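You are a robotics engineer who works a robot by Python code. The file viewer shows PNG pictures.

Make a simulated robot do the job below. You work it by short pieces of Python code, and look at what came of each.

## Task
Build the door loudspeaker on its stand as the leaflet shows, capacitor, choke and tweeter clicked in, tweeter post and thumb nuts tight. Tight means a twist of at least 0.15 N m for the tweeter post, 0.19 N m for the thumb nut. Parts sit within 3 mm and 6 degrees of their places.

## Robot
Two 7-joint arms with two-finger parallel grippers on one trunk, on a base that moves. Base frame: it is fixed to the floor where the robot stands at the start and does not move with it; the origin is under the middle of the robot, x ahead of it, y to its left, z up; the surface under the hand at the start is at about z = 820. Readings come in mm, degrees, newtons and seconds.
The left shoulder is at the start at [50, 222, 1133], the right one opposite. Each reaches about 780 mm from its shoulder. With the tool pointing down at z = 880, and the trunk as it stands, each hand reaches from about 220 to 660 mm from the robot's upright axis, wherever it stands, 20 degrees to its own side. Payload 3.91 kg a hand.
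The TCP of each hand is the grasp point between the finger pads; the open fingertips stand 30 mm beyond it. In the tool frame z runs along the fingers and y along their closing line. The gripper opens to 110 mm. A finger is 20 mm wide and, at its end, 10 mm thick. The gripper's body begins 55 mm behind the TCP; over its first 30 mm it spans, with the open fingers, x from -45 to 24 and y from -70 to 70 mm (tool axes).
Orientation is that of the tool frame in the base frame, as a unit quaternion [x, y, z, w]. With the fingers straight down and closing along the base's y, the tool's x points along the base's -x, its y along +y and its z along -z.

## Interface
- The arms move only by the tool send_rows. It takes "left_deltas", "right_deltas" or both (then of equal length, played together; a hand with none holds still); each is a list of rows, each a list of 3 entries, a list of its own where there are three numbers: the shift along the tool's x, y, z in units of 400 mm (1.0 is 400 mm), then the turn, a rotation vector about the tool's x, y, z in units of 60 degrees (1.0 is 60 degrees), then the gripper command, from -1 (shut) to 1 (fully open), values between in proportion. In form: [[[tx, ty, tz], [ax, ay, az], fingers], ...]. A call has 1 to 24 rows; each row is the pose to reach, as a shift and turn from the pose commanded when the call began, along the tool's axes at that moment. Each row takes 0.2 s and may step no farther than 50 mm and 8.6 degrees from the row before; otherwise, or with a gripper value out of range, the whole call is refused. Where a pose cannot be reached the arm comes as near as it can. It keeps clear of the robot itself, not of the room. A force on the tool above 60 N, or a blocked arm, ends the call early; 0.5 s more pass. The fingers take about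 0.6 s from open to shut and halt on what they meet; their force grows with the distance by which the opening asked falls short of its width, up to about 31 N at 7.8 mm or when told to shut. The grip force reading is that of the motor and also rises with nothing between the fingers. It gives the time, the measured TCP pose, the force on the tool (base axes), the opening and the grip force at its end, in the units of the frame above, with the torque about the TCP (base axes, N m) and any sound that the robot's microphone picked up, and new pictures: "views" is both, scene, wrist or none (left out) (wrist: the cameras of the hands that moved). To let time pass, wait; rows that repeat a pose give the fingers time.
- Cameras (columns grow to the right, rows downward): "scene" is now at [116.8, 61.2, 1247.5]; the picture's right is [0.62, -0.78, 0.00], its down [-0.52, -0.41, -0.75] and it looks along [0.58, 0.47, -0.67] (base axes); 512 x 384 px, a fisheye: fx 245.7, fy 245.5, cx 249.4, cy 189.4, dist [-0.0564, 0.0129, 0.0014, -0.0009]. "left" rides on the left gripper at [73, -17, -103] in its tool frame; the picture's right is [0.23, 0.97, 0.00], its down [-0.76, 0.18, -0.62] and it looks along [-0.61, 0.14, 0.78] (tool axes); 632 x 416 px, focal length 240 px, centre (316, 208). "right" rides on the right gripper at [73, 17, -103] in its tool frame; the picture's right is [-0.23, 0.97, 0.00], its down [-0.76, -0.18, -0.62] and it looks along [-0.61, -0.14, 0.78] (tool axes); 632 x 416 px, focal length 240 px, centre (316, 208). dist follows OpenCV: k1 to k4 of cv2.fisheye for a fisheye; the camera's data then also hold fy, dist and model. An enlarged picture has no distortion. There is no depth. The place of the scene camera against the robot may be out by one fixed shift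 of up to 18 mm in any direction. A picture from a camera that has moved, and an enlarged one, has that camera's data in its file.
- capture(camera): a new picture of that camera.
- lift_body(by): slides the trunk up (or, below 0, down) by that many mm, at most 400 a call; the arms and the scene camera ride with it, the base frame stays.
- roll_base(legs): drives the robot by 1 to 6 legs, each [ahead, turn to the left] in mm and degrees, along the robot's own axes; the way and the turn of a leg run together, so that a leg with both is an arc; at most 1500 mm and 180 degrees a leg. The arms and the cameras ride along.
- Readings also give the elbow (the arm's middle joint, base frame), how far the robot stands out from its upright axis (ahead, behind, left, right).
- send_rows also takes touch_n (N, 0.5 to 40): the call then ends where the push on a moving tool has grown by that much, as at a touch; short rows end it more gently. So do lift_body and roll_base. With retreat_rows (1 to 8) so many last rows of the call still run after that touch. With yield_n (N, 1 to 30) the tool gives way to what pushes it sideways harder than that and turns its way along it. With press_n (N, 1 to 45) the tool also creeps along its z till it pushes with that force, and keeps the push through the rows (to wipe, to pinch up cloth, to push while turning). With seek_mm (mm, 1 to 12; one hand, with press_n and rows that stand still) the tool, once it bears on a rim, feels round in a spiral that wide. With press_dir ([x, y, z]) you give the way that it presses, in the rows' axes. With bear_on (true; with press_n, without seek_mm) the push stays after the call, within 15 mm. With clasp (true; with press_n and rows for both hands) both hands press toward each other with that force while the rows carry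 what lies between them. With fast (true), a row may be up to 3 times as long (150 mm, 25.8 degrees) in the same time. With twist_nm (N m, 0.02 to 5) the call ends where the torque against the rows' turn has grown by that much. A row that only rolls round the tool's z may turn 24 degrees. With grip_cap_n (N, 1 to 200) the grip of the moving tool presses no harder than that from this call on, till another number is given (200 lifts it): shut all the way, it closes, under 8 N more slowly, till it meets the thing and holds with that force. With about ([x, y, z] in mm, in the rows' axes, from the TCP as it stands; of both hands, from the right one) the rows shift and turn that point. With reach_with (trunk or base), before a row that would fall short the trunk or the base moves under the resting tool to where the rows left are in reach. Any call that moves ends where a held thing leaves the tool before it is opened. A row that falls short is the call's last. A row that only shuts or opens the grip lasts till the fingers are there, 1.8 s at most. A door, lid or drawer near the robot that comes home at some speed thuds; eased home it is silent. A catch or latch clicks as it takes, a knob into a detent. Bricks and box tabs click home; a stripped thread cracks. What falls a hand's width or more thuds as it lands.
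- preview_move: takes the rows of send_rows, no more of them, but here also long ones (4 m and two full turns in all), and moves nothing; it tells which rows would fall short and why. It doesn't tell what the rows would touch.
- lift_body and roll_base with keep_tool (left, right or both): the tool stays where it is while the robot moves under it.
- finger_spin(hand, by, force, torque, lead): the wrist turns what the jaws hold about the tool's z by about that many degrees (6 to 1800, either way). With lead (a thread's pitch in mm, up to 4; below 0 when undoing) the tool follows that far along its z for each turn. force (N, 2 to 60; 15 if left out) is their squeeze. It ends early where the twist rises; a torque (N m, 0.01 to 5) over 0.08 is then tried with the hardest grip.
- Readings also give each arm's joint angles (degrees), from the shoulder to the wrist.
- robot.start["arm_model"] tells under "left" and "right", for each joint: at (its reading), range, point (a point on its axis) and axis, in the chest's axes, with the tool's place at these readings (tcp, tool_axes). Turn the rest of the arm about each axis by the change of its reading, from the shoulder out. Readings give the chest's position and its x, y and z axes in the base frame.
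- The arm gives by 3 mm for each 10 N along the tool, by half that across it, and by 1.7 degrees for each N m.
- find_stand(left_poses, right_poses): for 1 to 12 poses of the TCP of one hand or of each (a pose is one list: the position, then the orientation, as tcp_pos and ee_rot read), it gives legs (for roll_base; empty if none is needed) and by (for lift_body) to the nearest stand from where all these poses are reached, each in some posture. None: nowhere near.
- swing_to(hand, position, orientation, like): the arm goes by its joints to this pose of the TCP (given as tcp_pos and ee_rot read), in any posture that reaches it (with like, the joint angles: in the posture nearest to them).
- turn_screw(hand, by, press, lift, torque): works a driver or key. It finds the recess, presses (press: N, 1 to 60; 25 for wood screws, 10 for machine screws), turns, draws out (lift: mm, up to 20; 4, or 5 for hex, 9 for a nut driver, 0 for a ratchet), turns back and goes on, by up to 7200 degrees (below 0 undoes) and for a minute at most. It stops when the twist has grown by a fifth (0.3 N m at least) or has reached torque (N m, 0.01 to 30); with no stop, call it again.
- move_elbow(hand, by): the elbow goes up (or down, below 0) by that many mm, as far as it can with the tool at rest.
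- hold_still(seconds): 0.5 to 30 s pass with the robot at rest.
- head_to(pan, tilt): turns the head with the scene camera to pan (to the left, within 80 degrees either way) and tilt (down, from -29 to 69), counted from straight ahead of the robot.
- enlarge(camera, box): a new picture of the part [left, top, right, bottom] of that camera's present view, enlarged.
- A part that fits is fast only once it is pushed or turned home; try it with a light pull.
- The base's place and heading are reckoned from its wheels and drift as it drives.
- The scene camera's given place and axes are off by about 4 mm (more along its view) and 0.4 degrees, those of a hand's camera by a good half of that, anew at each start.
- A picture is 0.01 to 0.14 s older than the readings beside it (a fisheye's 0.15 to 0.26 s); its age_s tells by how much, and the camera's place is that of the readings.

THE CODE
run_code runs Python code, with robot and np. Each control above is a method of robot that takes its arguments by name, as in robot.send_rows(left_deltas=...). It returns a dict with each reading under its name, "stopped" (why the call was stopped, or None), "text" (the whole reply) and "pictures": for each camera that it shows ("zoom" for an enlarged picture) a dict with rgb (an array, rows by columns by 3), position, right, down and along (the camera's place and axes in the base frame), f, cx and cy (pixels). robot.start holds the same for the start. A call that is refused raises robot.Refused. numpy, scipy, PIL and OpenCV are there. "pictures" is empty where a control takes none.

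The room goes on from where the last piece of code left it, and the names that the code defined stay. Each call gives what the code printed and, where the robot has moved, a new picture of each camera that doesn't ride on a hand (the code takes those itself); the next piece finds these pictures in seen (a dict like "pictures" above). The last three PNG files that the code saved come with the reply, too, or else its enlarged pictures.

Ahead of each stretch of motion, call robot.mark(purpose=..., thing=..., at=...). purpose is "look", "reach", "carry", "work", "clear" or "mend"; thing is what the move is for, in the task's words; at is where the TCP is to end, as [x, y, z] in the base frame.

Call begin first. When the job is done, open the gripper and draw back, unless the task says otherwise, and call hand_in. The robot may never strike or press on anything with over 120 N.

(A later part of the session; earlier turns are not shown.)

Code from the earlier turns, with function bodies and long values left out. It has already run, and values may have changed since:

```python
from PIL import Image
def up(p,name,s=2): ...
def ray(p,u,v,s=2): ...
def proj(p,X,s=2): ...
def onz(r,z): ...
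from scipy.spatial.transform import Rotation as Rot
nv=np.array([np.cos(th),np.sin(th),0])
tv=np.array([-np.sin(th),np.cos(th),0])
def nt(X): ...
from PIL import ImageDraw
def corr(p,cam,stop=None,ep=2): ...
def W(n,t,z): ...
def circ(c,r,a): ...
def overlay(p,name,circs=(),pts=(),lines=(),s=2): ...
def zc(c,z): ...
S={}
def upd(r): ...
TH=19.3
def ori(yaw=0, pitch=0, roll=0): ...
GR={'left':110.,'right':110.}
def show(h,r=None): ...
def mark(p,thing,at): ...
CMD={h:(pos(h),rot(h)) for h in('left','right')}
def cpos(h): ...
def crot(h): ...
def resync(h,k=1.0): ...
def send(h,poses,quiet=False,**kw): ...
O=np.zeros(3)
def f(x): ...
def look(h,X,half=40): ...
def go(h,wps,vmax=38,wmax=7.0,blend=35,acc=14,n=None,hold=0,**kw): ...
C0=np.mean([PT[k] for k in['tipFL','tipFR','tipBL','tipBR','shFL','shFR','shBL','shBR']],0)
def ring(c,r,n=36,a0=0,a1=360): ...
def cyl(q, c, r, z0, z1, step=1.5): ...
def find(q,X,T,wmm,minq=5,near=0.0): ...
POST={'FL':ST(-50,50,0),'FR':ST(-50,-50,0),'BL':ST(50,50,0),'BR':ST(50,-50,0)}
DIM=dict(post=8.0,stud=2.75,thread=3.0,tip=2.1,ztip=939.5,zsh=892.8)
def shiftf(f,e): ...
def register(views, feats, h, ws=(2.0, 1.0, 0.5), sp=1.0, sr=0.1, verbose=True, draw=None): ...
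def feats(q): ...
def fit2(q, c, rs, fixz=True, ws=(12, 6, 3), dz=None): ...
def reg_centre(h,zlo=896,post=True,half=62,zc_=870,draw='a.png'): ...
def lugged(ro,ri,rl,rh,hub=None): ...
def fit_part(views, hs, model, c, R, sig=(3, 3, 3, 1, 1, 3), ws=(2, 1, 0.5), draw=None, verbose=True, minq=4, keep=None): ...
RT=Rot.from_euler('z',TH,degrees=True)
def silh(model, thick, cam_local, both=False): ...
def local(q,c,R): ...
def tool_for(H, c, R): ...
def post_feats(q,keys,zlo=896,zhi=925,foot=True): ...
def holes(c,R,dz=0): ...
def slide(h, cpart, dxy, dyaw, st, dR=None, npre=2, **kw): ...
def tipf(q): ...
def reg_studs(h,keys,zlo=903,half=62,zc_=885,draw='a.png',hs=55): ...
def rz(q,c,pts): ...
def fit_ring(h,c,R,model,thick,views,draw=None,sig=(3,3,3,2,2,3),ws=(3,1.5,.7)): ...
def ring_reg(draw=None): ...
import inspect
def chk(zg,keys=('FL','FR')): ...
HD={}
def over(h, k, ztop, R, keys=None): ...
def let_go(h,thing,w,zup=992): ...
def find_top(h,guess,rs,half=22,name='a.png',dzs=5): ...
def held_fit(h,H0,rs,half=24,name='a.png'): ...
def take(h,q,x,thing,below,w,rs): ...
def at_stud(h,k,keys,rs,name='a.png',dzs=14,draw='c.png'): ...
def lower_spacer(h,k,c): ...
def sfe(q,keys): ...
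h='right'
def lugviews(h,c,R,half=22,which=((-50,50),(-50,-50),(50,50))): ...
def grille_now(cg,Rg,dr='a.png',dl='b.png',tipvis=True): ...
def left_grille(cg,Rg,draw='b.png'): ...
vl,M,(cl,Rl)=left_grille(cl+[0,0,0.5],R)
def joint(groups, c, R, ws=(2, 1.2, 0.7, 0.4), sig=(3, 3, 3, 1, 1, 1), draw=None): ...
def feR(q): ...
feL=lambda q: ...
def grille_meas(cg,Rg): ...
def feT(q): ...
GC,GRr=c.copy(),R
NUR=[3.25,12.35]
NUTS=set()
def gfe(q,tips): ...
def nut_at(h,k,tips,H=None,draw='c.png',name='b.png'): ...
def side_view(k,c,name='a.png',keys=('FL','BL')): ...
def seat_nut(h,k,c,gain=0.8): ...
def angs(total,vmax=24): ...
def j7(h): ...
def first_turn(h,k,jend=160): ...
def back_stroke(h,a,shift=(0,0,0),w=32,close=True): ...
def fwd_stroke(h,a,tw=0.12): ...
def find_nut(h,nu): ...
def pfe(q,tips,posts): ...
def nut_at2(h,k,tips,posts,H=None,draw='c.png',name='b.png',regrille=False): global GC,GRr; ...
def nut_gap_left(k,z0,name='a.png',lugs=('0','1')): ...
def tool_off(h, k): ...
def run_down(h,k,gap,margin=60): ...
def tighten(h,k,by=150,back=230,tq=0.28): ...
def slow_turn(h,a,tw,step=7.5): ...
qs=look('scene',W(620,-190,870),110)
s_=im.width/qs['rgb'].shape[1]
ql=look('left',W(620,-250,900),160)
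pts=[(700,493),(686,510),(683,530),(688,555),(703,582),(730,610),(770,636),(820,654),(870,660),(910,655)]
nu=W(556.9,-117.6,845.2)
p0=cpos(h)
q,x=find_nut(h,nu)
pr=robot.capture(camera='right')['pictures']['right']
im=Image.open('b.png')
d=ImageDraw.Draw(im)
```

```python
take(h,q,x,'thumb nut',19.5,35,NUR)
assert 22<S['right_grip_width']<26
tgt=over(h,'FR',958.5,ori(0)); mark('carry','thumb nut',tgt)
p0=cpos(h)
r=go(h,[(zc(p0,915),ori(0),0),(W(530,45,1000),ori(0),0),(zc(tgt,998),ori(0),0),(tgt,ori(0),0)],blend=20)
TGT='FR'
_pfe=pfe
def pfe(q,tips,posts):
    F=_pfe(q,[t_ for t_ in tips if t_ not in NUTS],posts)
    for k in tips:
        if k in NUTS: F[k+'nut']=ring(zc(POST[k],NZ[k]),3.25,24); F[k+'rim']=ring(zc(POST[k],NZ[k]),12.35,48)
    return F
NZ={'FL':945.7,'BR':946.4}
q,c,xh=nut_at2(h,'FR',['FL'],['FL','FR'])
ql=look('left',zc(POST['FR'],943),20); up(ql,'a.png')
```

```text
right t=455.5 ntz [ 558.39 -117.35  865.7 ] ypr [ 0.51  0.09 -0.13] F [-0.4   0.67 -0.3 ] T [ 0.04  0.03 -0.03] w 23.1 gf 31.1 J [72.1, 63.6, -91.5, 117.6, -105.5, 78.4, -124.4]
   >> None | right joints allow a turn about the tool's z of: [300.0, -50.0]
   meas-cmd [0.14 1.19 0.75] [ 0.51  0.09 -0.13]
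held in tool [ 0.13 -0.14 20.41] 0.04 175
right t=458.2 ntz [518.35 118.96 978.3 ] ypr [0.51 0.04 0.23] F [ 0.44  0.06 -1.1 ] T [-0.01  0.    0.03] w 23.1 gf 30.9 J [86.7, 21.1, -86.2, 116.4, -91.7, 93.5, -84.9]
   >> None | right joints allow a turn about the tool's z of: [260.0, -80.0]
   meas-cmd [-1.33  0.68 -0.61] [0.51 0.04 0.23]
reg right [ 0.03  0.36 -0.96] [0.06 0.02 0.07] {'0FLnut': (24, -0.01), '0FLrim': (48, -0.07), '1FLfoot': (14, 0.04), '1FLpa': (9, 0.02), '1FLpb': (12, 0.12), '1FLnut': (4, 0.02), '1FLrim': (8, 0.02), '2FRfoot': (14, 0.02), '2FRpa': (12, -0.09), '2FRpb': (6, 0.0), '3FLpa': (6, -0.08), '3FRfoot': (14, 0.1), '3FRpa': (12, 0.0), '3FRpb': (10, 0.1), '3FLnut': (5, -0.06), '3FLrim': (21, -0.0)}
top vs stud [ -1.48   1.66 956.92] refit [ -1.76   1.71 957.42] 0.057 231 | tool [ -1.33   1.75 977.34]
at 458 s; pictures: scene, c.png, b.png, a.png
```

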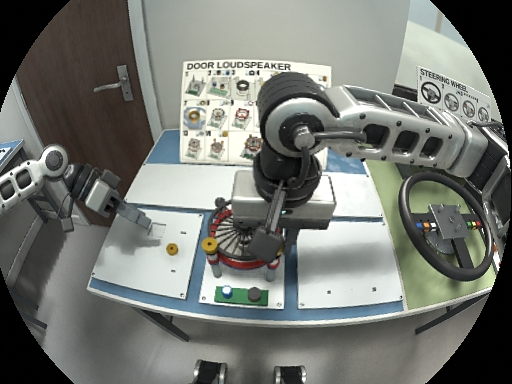

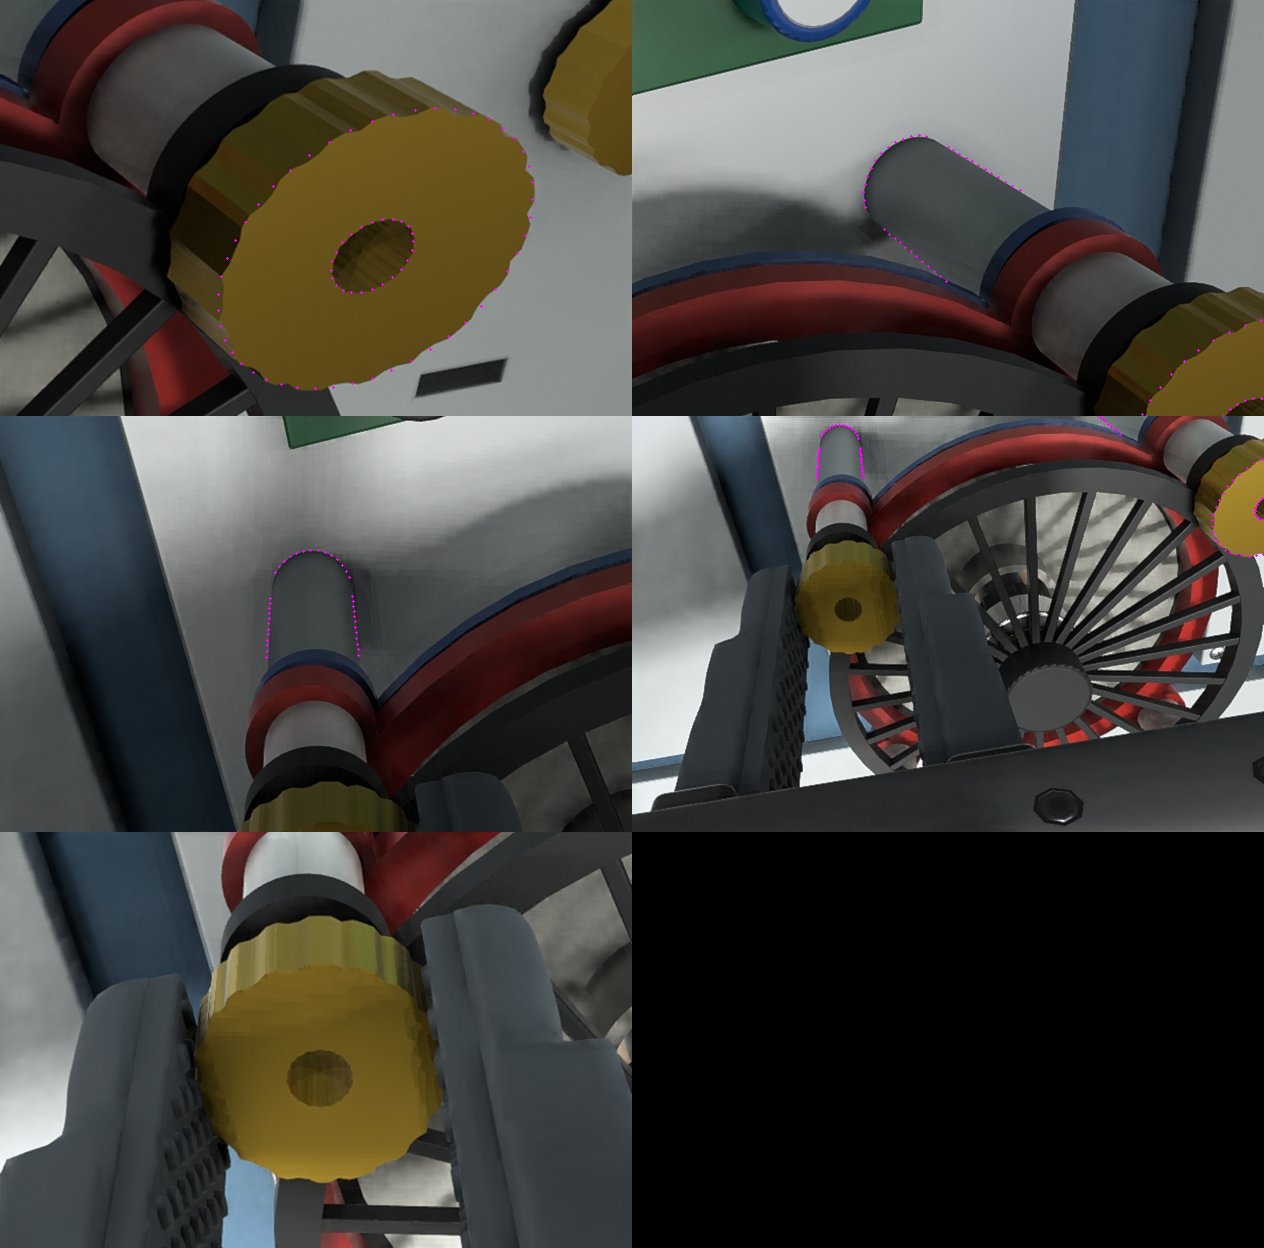

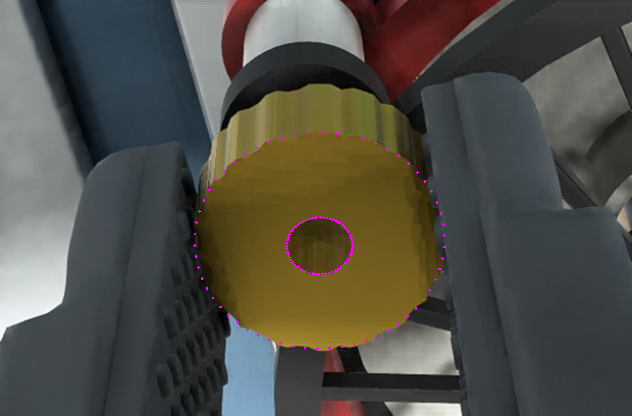

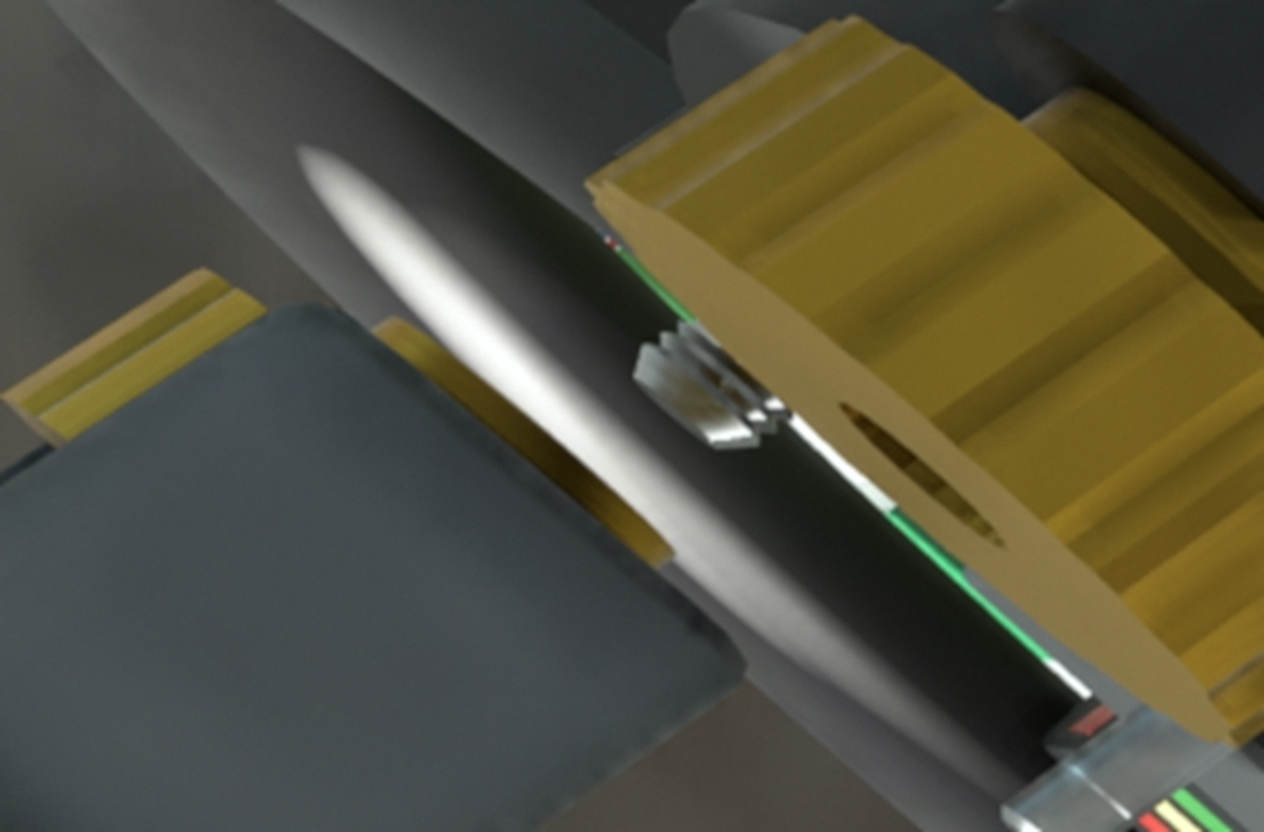

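```python
cm=(c+xh)/2; d=(zc(POST['FR'],0)-zc(cm,0))*0.85
mark('carry','thumb nut',zc(POST['FR'],970))
r=slide(h,crot(h).apply(HD[h]),d,0,[1,2.2],touch_n=3)
q,c,xh=nut_at2(h,'FR',['FL'],['FL','FR'],draw=None)
cm=(c+xh)/2
if np.linalg.norm((cm-POST['FR'])[:2])<1.0:
    r=seat_nut(h,'FR',cm,gain=0.9)
    q,c,xh=nut_at2(h,'FR',['FL'],['FL','FR'],draw=None)
```

```text
right t=458.9 ntz [521.03 118.13 977.4 ] ypr [0.4  0.04 0.23] F [ 0.06 -0.13 -0.7 ] T [0.01 0.02 0.  ] w 23.1 gf 31.3 J [86.6, 21.5, -86.3, 116.3, -91.8, 93.4, -85.3]
   >> None | right joints allow a turn about the tool's z of: [260.0, -80.0]
   meas-cmd [-0.03  1.28  0.69] [0.4  0.04 0.23]
reg right [ 0.08  0.38 -1.05] [ 0.02 -0.    0.11] {'0FLnut': (24, -0.01), '0FLrim': (48, -0.06), '1FLfoot': (14, -0.05), '1FLpa': (9, 0.02), '1FLpb': (12, 0.08), '1FLnut': (2, -0.0), '1FLrim': (7, -0.03), '2FRfoot': (14, 0.07), '2FRpa': (12, -0.05), '2FRpb': (4, -0.0), '3FLpa': (5, 0.25), '3FRfoot': (14, 0.1), '3FRpa': (12, -0.0), '3FRpb': (10, 0.09), '3FLrim': (19, -0.0)}
top vs stud [  0.02  -0.31 955.54] refit [ -0.32  -0.25 956.12] 0.061 230 | tool [  0.16  -0.22 975.96]
right t=461.1 ntz [520.03 117.42 969.5 ] ypr [0.4  0.15 0.21] F [2.66 0.34 0.1 ] T [-0.   -0.03 -0.03] w 23.1 gf 30.8 J [85.9, 21.5, -87.1, 116.2, -92.9, 92.8, -85.4]
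   >> stopped in row 7 (right hand): the force on the tool changed by as much as was asked; the commanded pose now lies on the row's line, as far along as the tool got | right joints allow a turn about the tool's z of: [260.0, -80.0] / stopped in row 7 (right hand): the force on the tool changed by as much as was asked; the commanded pose now lies on the row's line, as far along as the tool got
   meas-cmd [-1.16  0.32 -0.41] [0.4  0.15 0.21]
reg right [ 0.55 -0.18 -2.  ] [ 0.01 -0.02  0.07] {'0FLnut': (24, -0.02), '0FLrim': (48, -0.03), '1FLfoot': (14, -0.03), '1FLpa': (10, -0.01), '1FLpb': (12, 0.06), '1FLrim': (6, -0.01), '2FRfoot': (14, 0.21), '2FRpa': (12, -0.06), '2FRpb': (11, -0.02), '3FLpa': (2, -0.32), '3FRfoot': (6, 0.19), '3FRpa': (12, 0.05), '3FRpb': (10, 0.1), '3FLrim': (15, -0.05)}
top vs stud [  0.54  -0.02 948.33] refit [  0.51   0.05 948.52] 0.059 233 | tool [  0.68   0.07 968.74]
at 461 s; pictures: scene, b.png
```

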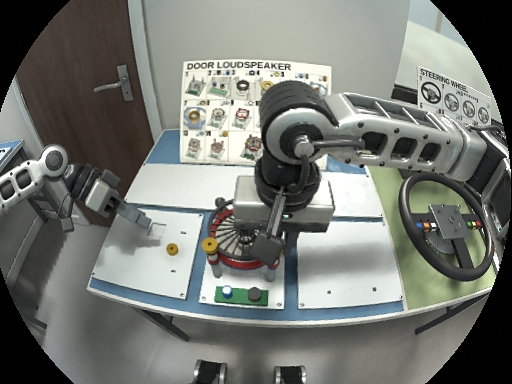

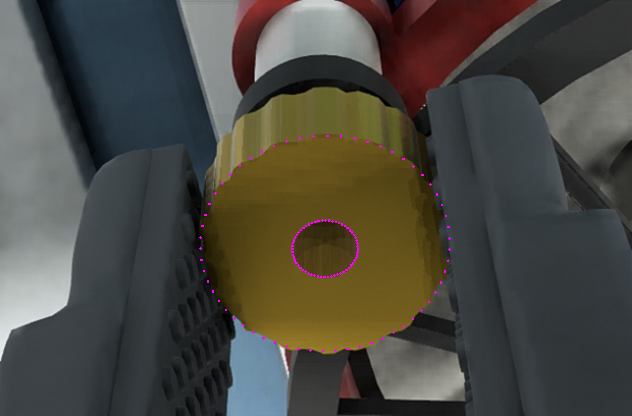

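```python
def left_reg(extra):
    vl=[look('left',zc(POST['BL'],935),20),look('left',zc(POST['FL'],880),35),look('left',zc(POST['BL'],870),40)]+extra
    def fe(q):
        F={}
        for k in ('FL','BL'):
            c_=POST[k]; az=np.degrees(np.arctan2(*(q['position']-c_)[1::-1]))
            a,b=cyl(q,c_,DIM['post'],845,885,2.5); F[k+'pa']=a; F[k+'pb']=b
        c_=POST['BL']; az=np.degrees(np.arctan2(*(q['position']-c_)[1::-1]))
        for k_,(X,T) in M.items():
            if k_[1:2]=='0' and k_[0]!='h': F[k_]=(GC+GRr.apply(X),GRr.apply(T))
        return F
    best=None
    for dz in (0,-1.5,-3,1.5):
        v=register([dict(q,position=q['position']+[0,0,dz]) for q in vl],fe,'left',ws=(2,1.2,.7,.5),sp=3,verbose=False)
        n_=sum(find(q,X,T,0.25,near=0.3)[0].sum() for q in v[:3] for X,T in fe(q).values())
        if best is None or n_>best[0]: best=(n_,v)
    return best[1]
def nut_side(q,k,z0,name=None,parts=('top','cb','kb')):
    az=np.degrees(np.arctan2(*(q['position']-POST[k])[1::-1]))
    mod={'top':ring(O,12.35,30,az-TH-85,az-TH+85),'cb':ring([0,0,-14],7,24,az-TH-85,az-TH+85),'kb':ring([0,0,-10],12.35,30,az-TH-85,az-TH+85)}
    c,_=fit_part([q],['left'],{p:mod[p] for p in parts},zc(POST[k],z0),RT,sig=(.3,.2,2,.01,.01,.01),ws=(1.5,.8,.4),draw=name,minq=3)
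    return c
v=left_reg([look('left',zc(POST['FL'],941),24),look('left',zc(POST['FR'],943),22),look('left',zc(POST['BR'],941),22)])
cFL=nut_side(v[3],'FL',945.7,'a.png'); cFR=nut_side(v[4],'FR',949.7,'b.png'); cBR=nut_side(v[5],'BR',946.4,'c.png')
```

```text
part [519.56 218.13 946.  ] yaw,pitch,roll [-0.  0. -0.] {'0top': (30, 0.02), '0cb': (24, -0.02), '0kb': (30, 0.02)}
part [519.52 118.14 950.19] yaw,pitch,roll [0. 0. 0.] {'0top': (6, 0.01), '0cb': (24, -0.07), '0kb': (6, 0.09)}
part [619.64 118.16 946.44] yaw,pitch,roll [-0. -0.  0.] {'0top': (30, -0.01), '0cb': (24, 0.01), '0kb': (30, 0.02)}
at 461 s; pictures: a.png, b.png, c.png
```

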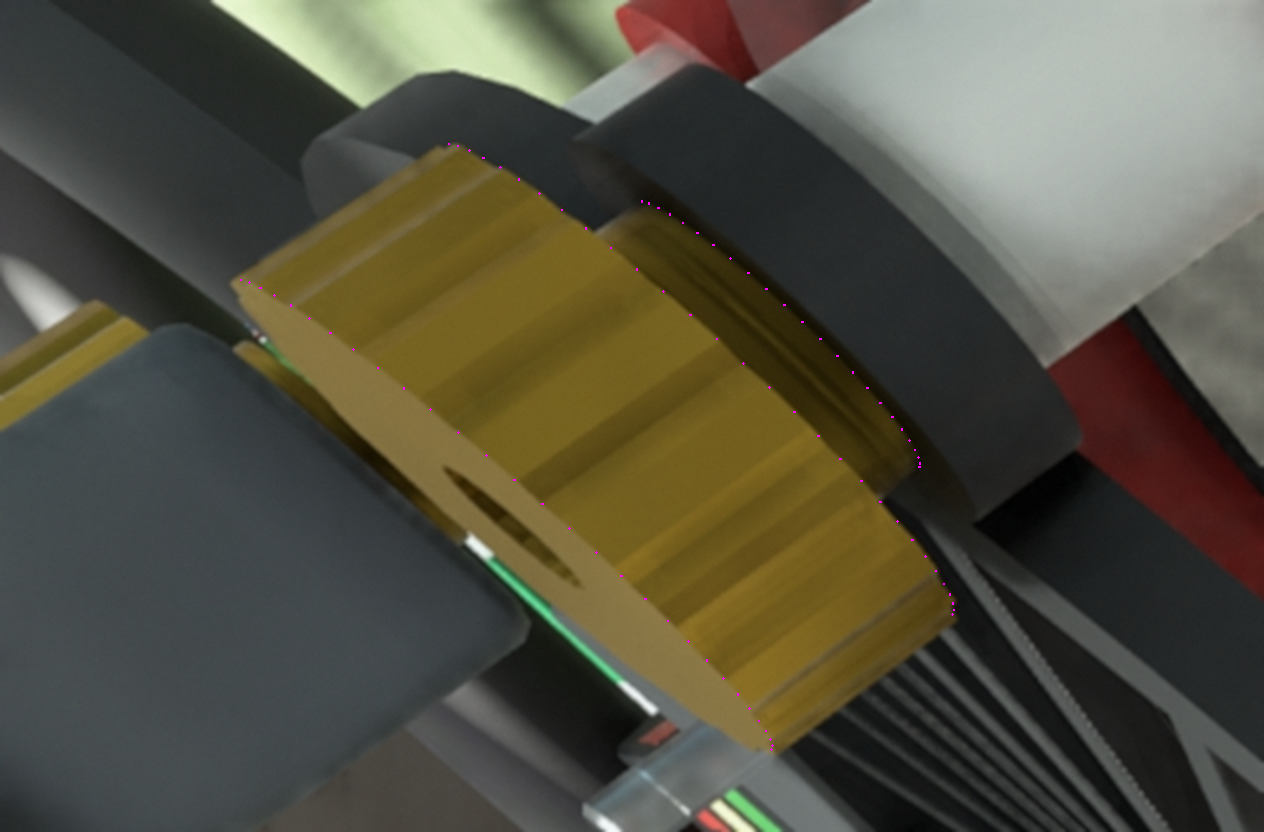

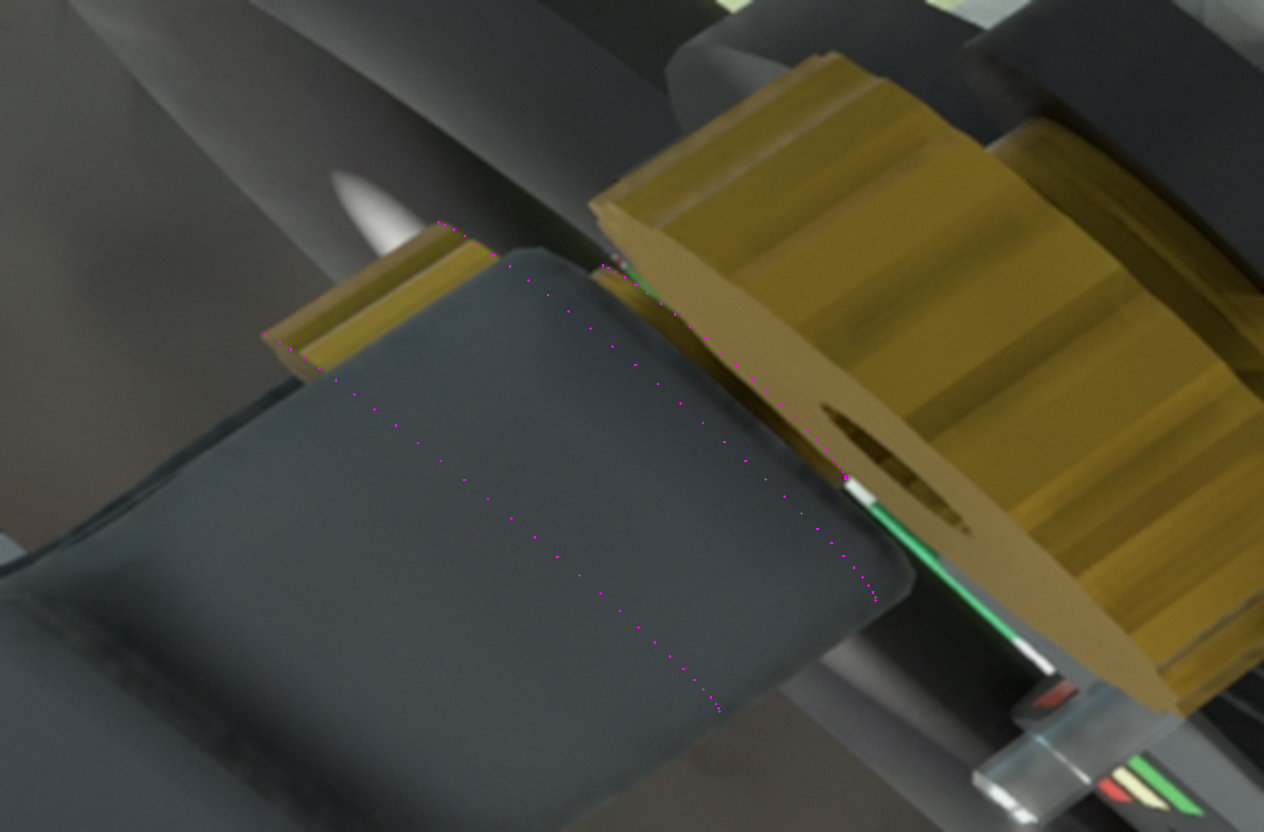

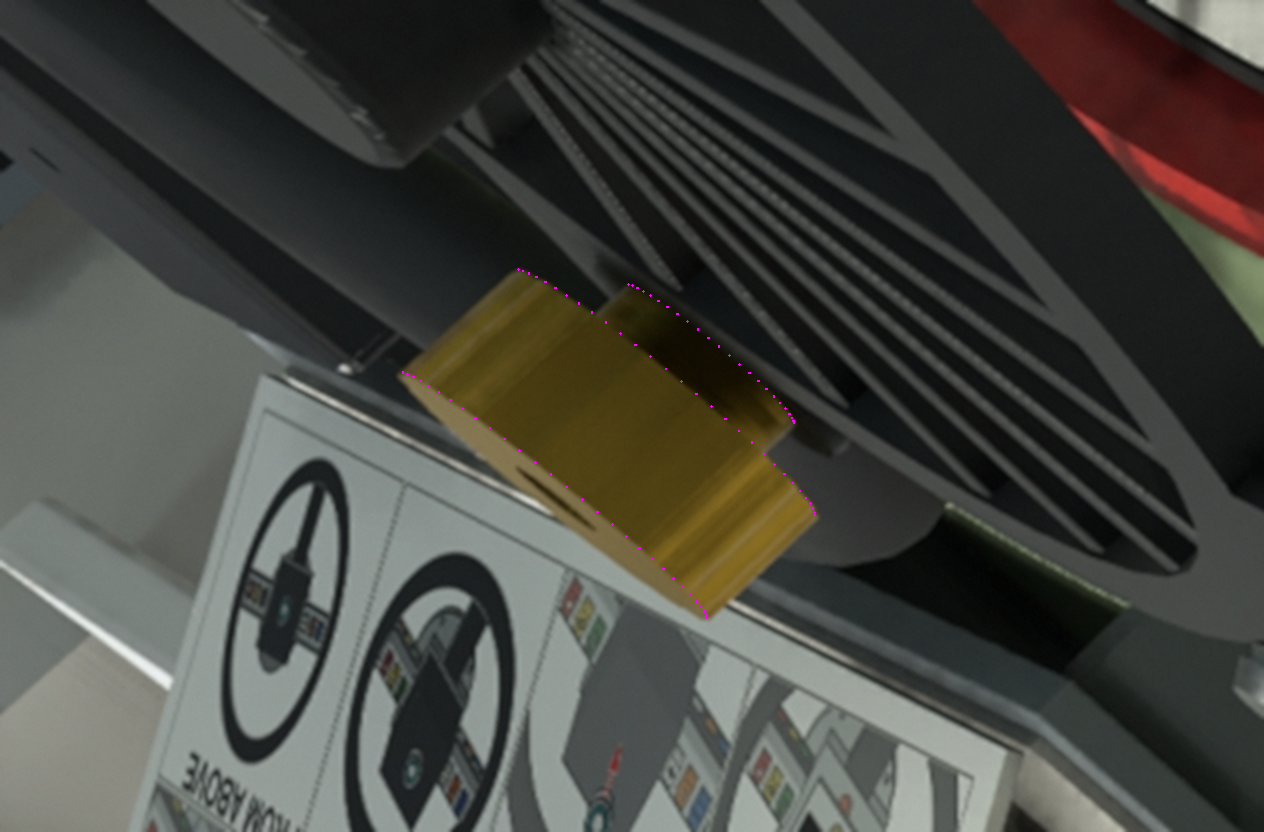

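```python
r=first_turn(h,'FR')
v=left_reg([look('left',zc(POST['FL'],941),24),look('left',zc(POST['FR'],943),22)])
cFL=nut_side(v[3],'FL',946); cFR=nut_side(v[4],'FR',949.4,'b.png',parts=('top','kb'))
```

```text
right t=464.2 ntz [519.44 118.16 970.3 ] ypr [114.8    0.15  -0.06] F [0.58 2.55 5.1 ] T [-0.06  0.07  0.01] w 23.1 gf 31.7 J [78.6, 20.7, -80.2, 116.3, -97.1, 99.5, 159.7]
   >> None | right joints allow a turn about the tool's z of: [10.0, -330.0]
part [519.55 218.13 945.97] yaw,pitch,roll [-0.  0. -0.] {'0top': (29, 0.02), '0cb': (24, -0.03), '0kb': (30, 0.03)}
part [519.56 118.14 949.42] yaw,pitch,roll [ 0. -0. -0.] {'0top': (21, -0.0), '0kb': (22, -0.01)}
at 464 s; pictures: scene, b.png
```

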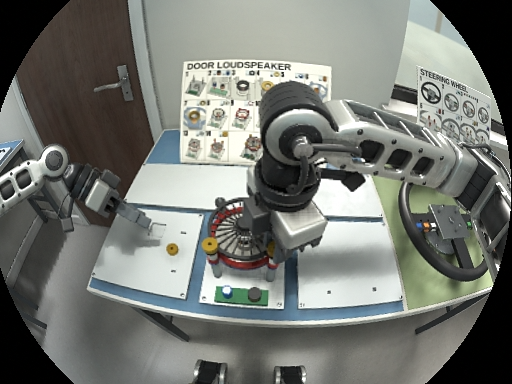

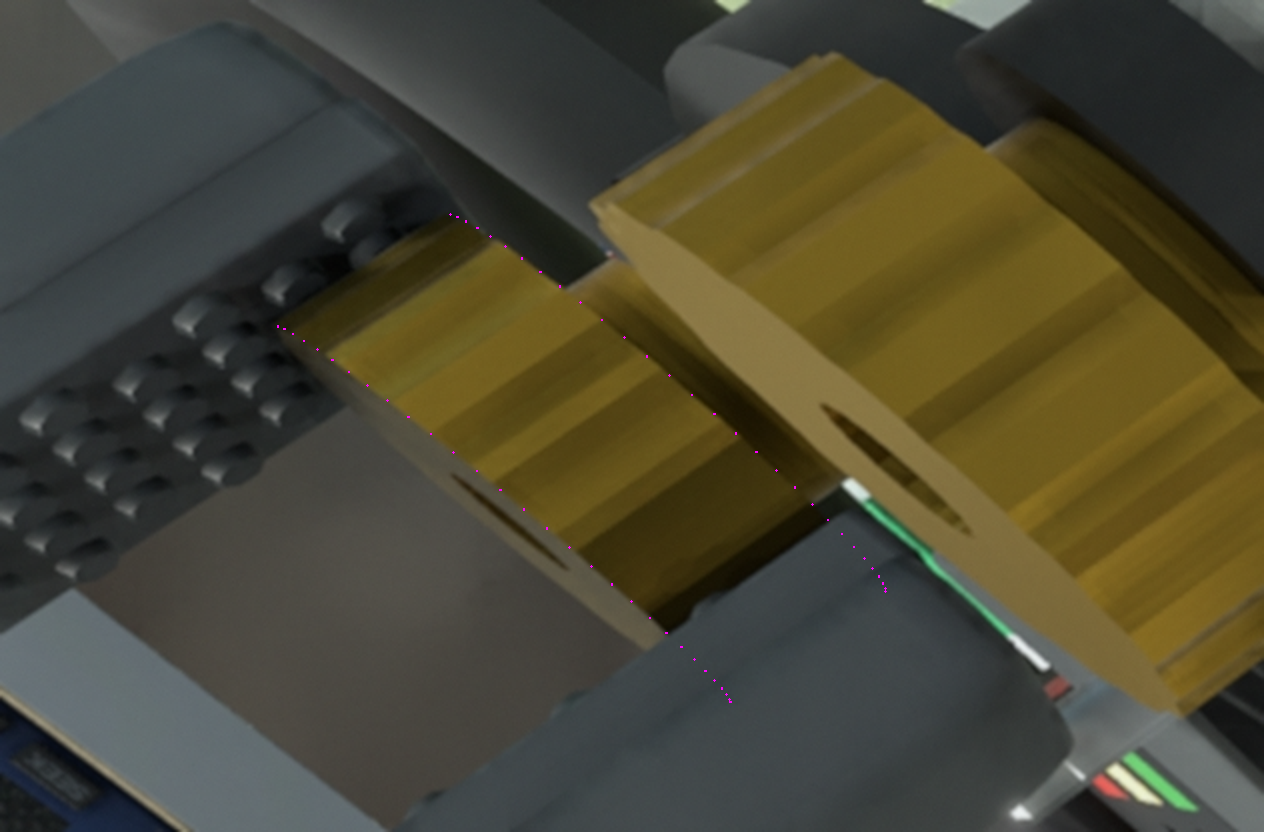

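```python
r=run_down(h,'FR',3.0,margin=116)
v=left_reg([look('left',zc(POST['FR'],943),22)])
cFR=nut_side(v[3],'FR',946.7,'b.png',parts=('top','kb'))
def final_stroke(h,free,tw=0.27,step=8.,total=None):
    A=list(angs(free)) if free>30 else []
    a=A[-1] if A else 0
    lim=162-j7(h) if total is None else total
    while len(A)<24 and a+step<=lim: a+=step; A.append(a)
    rows=[[[0,0,0],[0,0,float(x_)/60],-1] for x_ in A]
    j0=j7(h); r=upd(robot.send_rows(**{h+'_deltas':rows},views='none',twist_nm=tw)); resync(h); show(h,r); print('turned',round(j7(h)-j0,1),'of',round(a),'torque z',S[h+'_torque'][2]); return r
if not r['stopped']:
    back_stroke(h,322,[0,0,-0.6])
    r=final_stroke(h,150)
    v=left_reg([look('left',zc(POST['FR'],943),22)])
    cFR=nut_side(v[3],'FR',946.0,'b.png',parts=('top','kb'))
```

```text
strokes 3 321.3333333333333
right t=472.8 ntz [520.11 118.24 968.3 ] ypr [115.16   0.11   0.04] F [-0.12  0.25 -0.5 ] T [-0.   -0.04 -0.01] w 23.7 gf 31.1 J [78.2, 20.7, -80.3, 116.2, -97.6, 99.6, 159.3]
   >> None | right joints allow a turn about the tool's z of: [10.0, -330.0]
right t=481.4 ntz [520.38 117.51 966.5 ] ypr [115.05   0.11   0.04] F [ 2.75 -0.01  0.4 ] T [-0.07  0.05  0.05] w 23.7 gf 30.9 J [77.9, 20.7, -80.4, 116.2, -98.0, 99.7, 159.4]
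   >> None | right joints allow a turn about the tool's z of: [10.0, -330.0]
right t=489.3 ntz [518.97 118.32 966.6 ] ypr [114.9   -0.04   0.11] F [2.1  0.85 0.5 ] T [0.02 0.   0.  ] w 23.2 gf 30.9 J [77.8, 20.7, -80.4, 116.3, -98.1, 99.7, 159.4]
   >> None | right joints allow a turn about the tool's z of: [10.0, -330.0]
part [519.61 118.14 946.75] yaw,pitch,roll [-0. -0. -0.] {'0top': (22, 0.01), '0kb': (27, -0.01)}
right t=500.6 ntz [518.91 118.45 966.4 ] ypr [-180.41   -0.13   -0.09] F [-0.27  0.73  0.3 ] T [-0.05 -0.03 -0.15] w 23.2 gf 30.8 J [79.8, 20.9, -82.3, 116.2, -96.9, 97.8, 95.0]
   >> stopped in row 22 (right hand): the torque grew by the amount asked; the commanded pose is now the measured one | right joints allow a turn about the tool's z of: [80.0, -260.0] / stopped in row 22 (right hand): the torque grew by the amount asked; the commanded pose is now the measured one
turned 257.0 of 278 torque z -0.15
part [519.65 118.14 945.92] yaw,pitch,roll [-0.  0. -0.] {'0top': (6, -0.01), '0kb': (16, -0.0)}
at 501 s; pictures: scene, b.png
```

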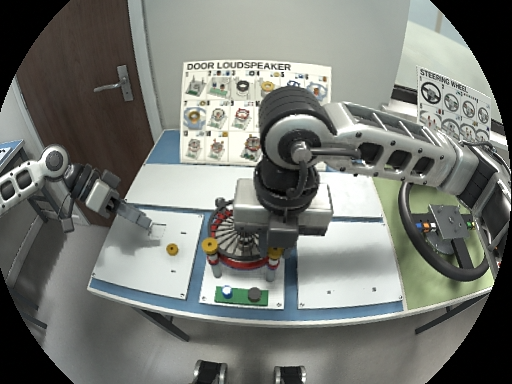

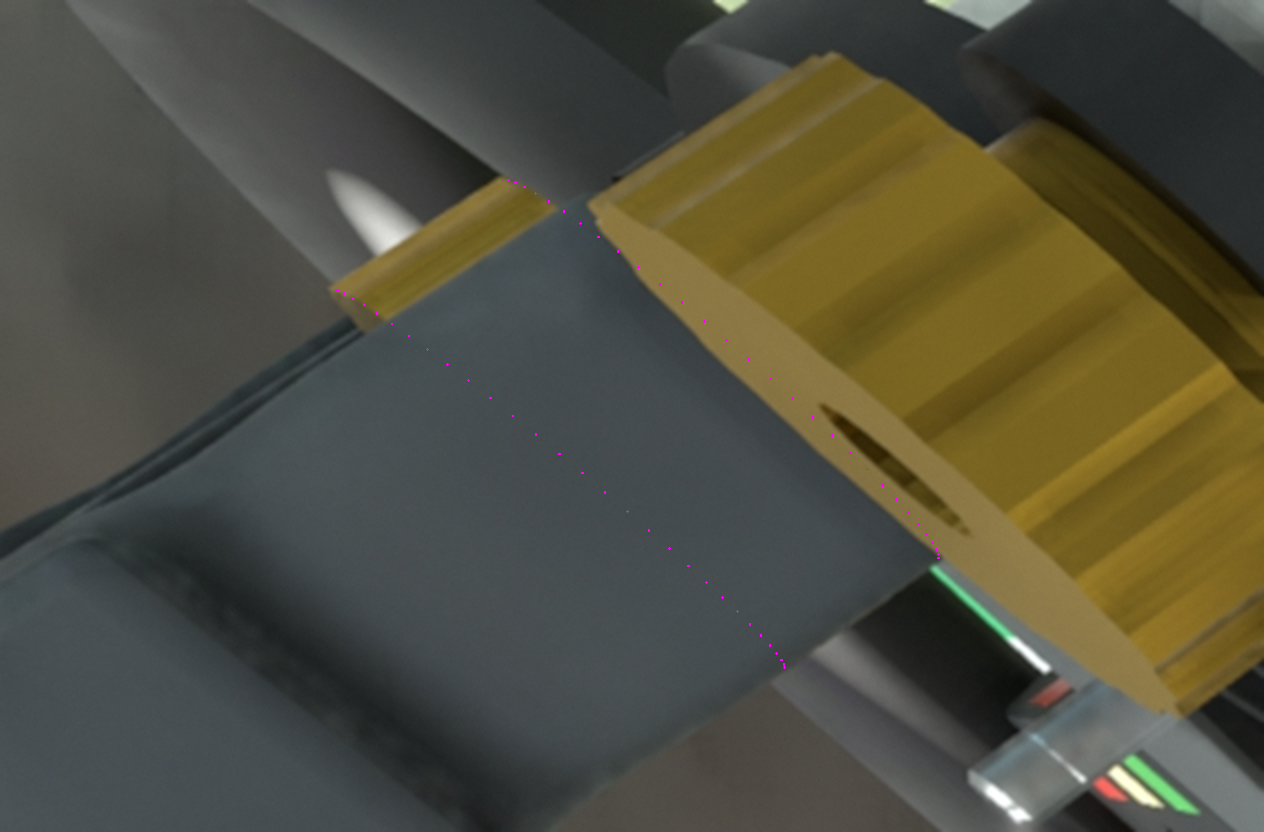

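```python
NUTS.add('FR'); GR[h]=0
let_go(h,'thumb nut',35)
def to_nut(h,k,yaw,w=35,zt=966.0,via=None):
    tgt=zc(POST[k],zt); mark('reach','thumb nut',tgt)
    p0=cpos(h); R0=crot(h); R1=ori(yaw); rv=(R1*R0.inv()).as_rotvec()
    Rf=lambda f:Rot.from_rotvec(rv*f)*R0
    return go(h,[(zc(p0,990),Rf(0.2),w),(zc(tgt,990),Rf(0.8),w),(tgt,R1,w)],blend=14,wmax=8.3)
r=to_nut(h,'BR',-65)
def nut_in_hand(h,k,zt,name='a.png'):
    # the nut's top in the tool frame, from the hand camera alone
    c0=zc(POST[k],zt); q=look(h,c0-[0,0,3],26); best=None
    for dn in (0,-2,2):
      for dt in (0,-2,2):
        try: x,e,n_=fit2(q,c0+nv*dn+tv*dt,NUR,fixz=True,ws=(16,8,5,4)); x,e,n_=fit2(q,x,NUR,fixz=False,ws=(5,4))
        except Exception: continue
        sc=n_/(e+0.05)
        if best is None or sc>best[0]: best=(sc,x,e,n_)
    _,x,e,n_=best; d=x-q['tool'][0]; print('nut - tcp',nt(d),round(e,3),n_)
    overlay(q,name,circs=[(x,r_) for r_ in NUR],s=1); return d
d=nut_in_hand(h,'BR',946.4)
```

```text
right t=504.9 ntz [619.81 118.82 965.4 ] ypr [-64.58   0.18  -0.42] F [ 0.07  0.19 -0.6 ] T [0.   0.03 0.01] w 35.2 gf 0.0 J [83.6, 18.0, -84.2, 93.4, -95.7, 94.5, -40.1]
   >> None | right joints allow a turn about the tool's z of: [210.0, -130.0]
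   meas-cmd [ 0.26  0.69 -0.6 ] [ 0.42  0.18 -0.42]
nut - tcp [ -0.5   -1.   -18.73] 0.072 228
at 505 s; pictures: scene, a.png
```

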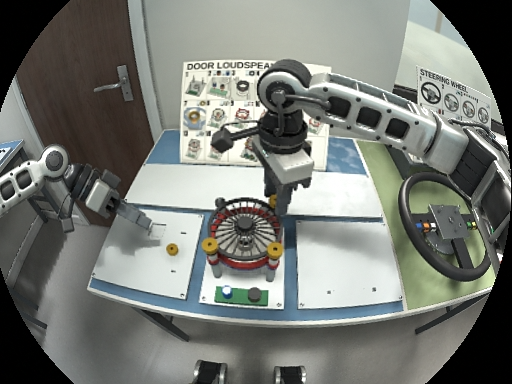

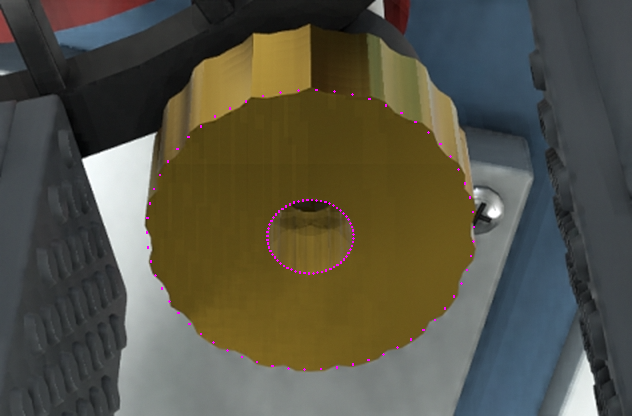

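```python
def grip_nut(h,k,d,zrel=19.4):
    mark('work','thumb nut',zc(POST[k],965.5))
    sh=np.array([d[0],d[1],0])*0.85+[0,0,np.clip(zrel+d[2],-2,2)]
    p0,R0=CMD[h]
    r=send(h,[(p0+sh,R0,GR[h]-3),(p0+sh,R0,0)],quiet=True); show(h,r)
grip_nut(h,'BR',d)
r=final_stroke(h,0,tw=0.28)
v=left_reg([look('left',zc(POST['BR'],943),22)])
cBR=nut_side(v[3],'BR',946.0,'b.png')
```

```text
right t=505.6 ntz [619.26 118.48 965.6 ] ypr [-64.33   0.11  -0.57] F [-1.65  1.95 -1.1 ] T [0.01 0.07 0.01] w 23.1 gf 31.2 J [83.6, 18.1, -84.2, 93.5, -95.6, 94.6, -40.3]
   >> None | right joints allow a turn about the tool's z of: [210.0, -130.0]
right t=512.1 ntz [620.81 118.37 965.  ] ypr [144.49  -0.     0.  ] F [ 0.53 -0.29  0.4 ] T [-0.05  0.08 -0.05] w 23.0 gf 30.7 J [79.0, 17.7, -78.6, 93.9, -100.0, 98.6, 110.5]
   >> stopped in row 20 (right hand): the torque grew by the amount asked; the commanded pose is now the measured one | right joints allow a turn about the tool's z of: [60.0, -280.0] / stopped in row 20 (right hand): the torque grew by the amount asked; the commanded pose is now the measured one
turned 150.8 of 192 torque z -0.05
part [619.64 118.15 946.16] yaw,pitch,roll [-0. -0. -0.] {'0top': (19, -0.04), '0cb': (21, -0.01), '0kb': (18, 0.03)}
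at 512 s; pictures: scene, b.png
```

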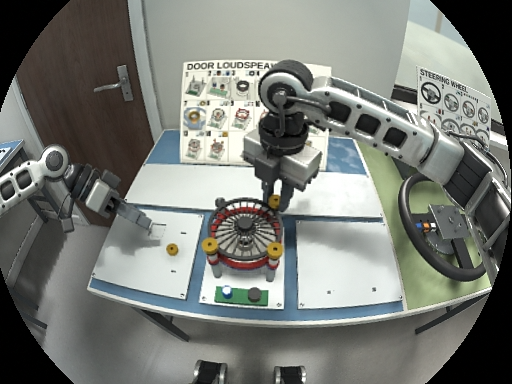

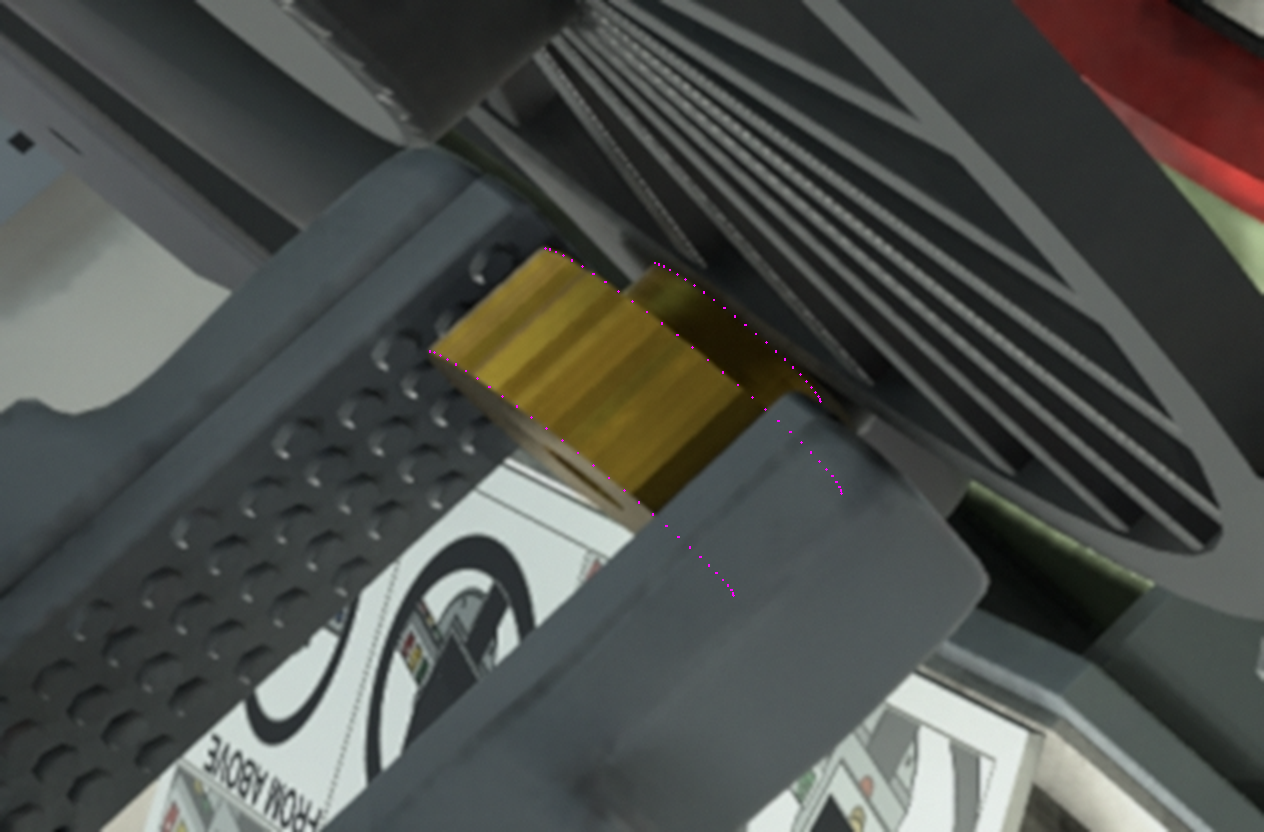

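```python
GR[h]=0
let_go(h,'thumb nut',35)
p0=cpos(h); R0=crot(h); Rz=lambda a:Rot.from_euler('z',a,degrees=True)
mark('clear','thumb nut',W(580,-10,1000))
r=go(h,[(zc(p0,995),Rz(25)*R0,35),(W(580,-10,1000),Rz(105)*R0,35)],blend=18,wmax=8.3)
# which fixed features will the left camera see over the back left stud?
q0=look('left',zc(POST['FL'],941),24); tp,tR=q0['tool']
pl=robot.capture(camera='left')['pictures']['left']
for yaw in (-25,0,45,75,100,120):
    R=ori(yaw); P=zc(POST['BL'],978); dR=R*tR.inv()
    qq=dict(pl,position=P+R.apply([73,-17,-103]),right=R.apply([0.23,0.97,0]),down=R.apply([-0.76,0.18,-0.62]),along=R.apply([-0.61,0.14,0.78]),tool=(P,R))
    out={}
    for nm,X in dict(FL=zc(POST['FL'],946),BR=zc(POST['BR'],946),FR=zc(POST['FR'],946),foot=zc(POST['BL'],835),hub=zc(C0,946)).items():
        u,v=proj(qq,X,1); out[nm]=(int(u),int(v))
    print(yaw,out)
```

```text
right t=516.1 ntz [577.72  -8.31 999.7 ] ypr [-110.11   -0.16   -0.  ] F [ 0.47 -0.48 -0.2 ] T [-0.   -0.01  0.  ] w 35.2 gf 0.0 J [81.4, 43.7, -75.3, 115.6, -91.9, 100.5, 1.5]
   >> None | right joints allow a turn about the tool's z of: [170.0, -170.0]
   meas-cmd [-2.28  1.69 -0.3 ] [ 0.4  -0.16 -0.  ]
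-25 {'FL': (262, -59), 'BR': (173, 194), 'FR': (44, 10), 'foot': (315, 113), 'hub': (205, 104)}
0 {'FL': (375, -57), 'BR': (147, 133), 'FR': (85, -161), 'foot': (315, 113), 'hub': (238, 57)}
45 {'FL': (486, 74), 'BR': (188, -13), 'FR': (433, -274), 'foot': (315, 113), 'hub': (351, 34)}
75 {'FL': (474, 164), 'BR': (307, -67), 'FR': (580, -81), 'foot': (315, 113), 'hub': (412, 77)}
100 {'FL': (439, 215), 'BR': (415, -37), 'FR': (579, 75), 'foot': (315, 113), 'hub': (431, 127)}
120 {'FL': (404, 242), 'BR': (469, 23), 'FR': (542, 162), 'foot': (315, 113), 'hub': (427, 165)}
at 516 s; pictures: scene, 1260_zoom.png
```

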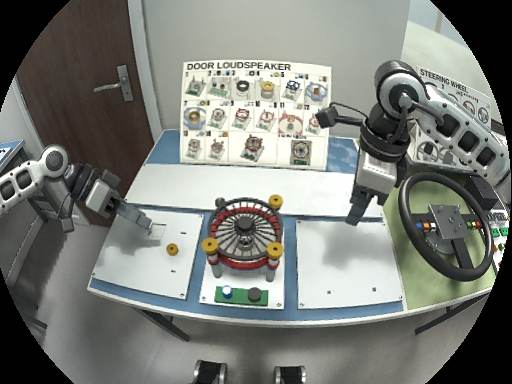

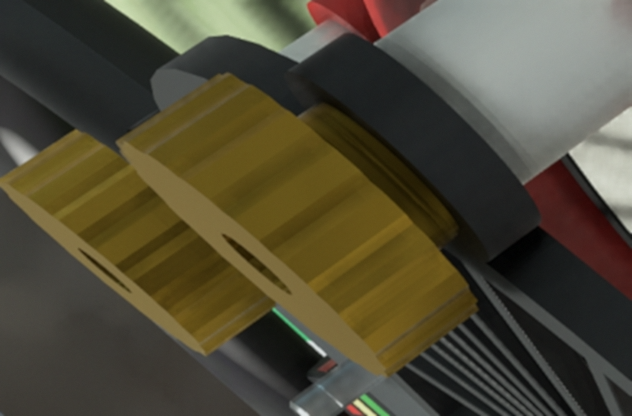

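```python
h='left'; resync(h)
nu=W(560.3,319.0,845.2)
mark('reach','thumb nut',zc(nu,897))
r=go(h,[(W(564,332,918),ori(0),36),(zc(nu,897),ori(0),36)],blend=15)
q,x=find_nut(h,nu)
```

```text
left t=518.7 ntz [559.23 319.21 896.1 ] ypr [-0.07 -0.25 -0.07] F [ 0.34 -0.54  0.5 ] T [ 0.01 -0.07  0.03] w 36.8 gf 0.1 J [64.0, 49.1, -75.9, 118.4, 72.5, -92.6, 66.4]
   >> None | left joints allow a turn about the tool's z of: [240.0, -110.0]
   meas-cmd [-1.07  0.21 -0.9 ] [-0.07 -0.25 -0.07]
nut [559.91 319.54 845.25] 0.055 222 tool [558.9  319.33 896.62]
at 519 s; pictures: scene, a.png
```

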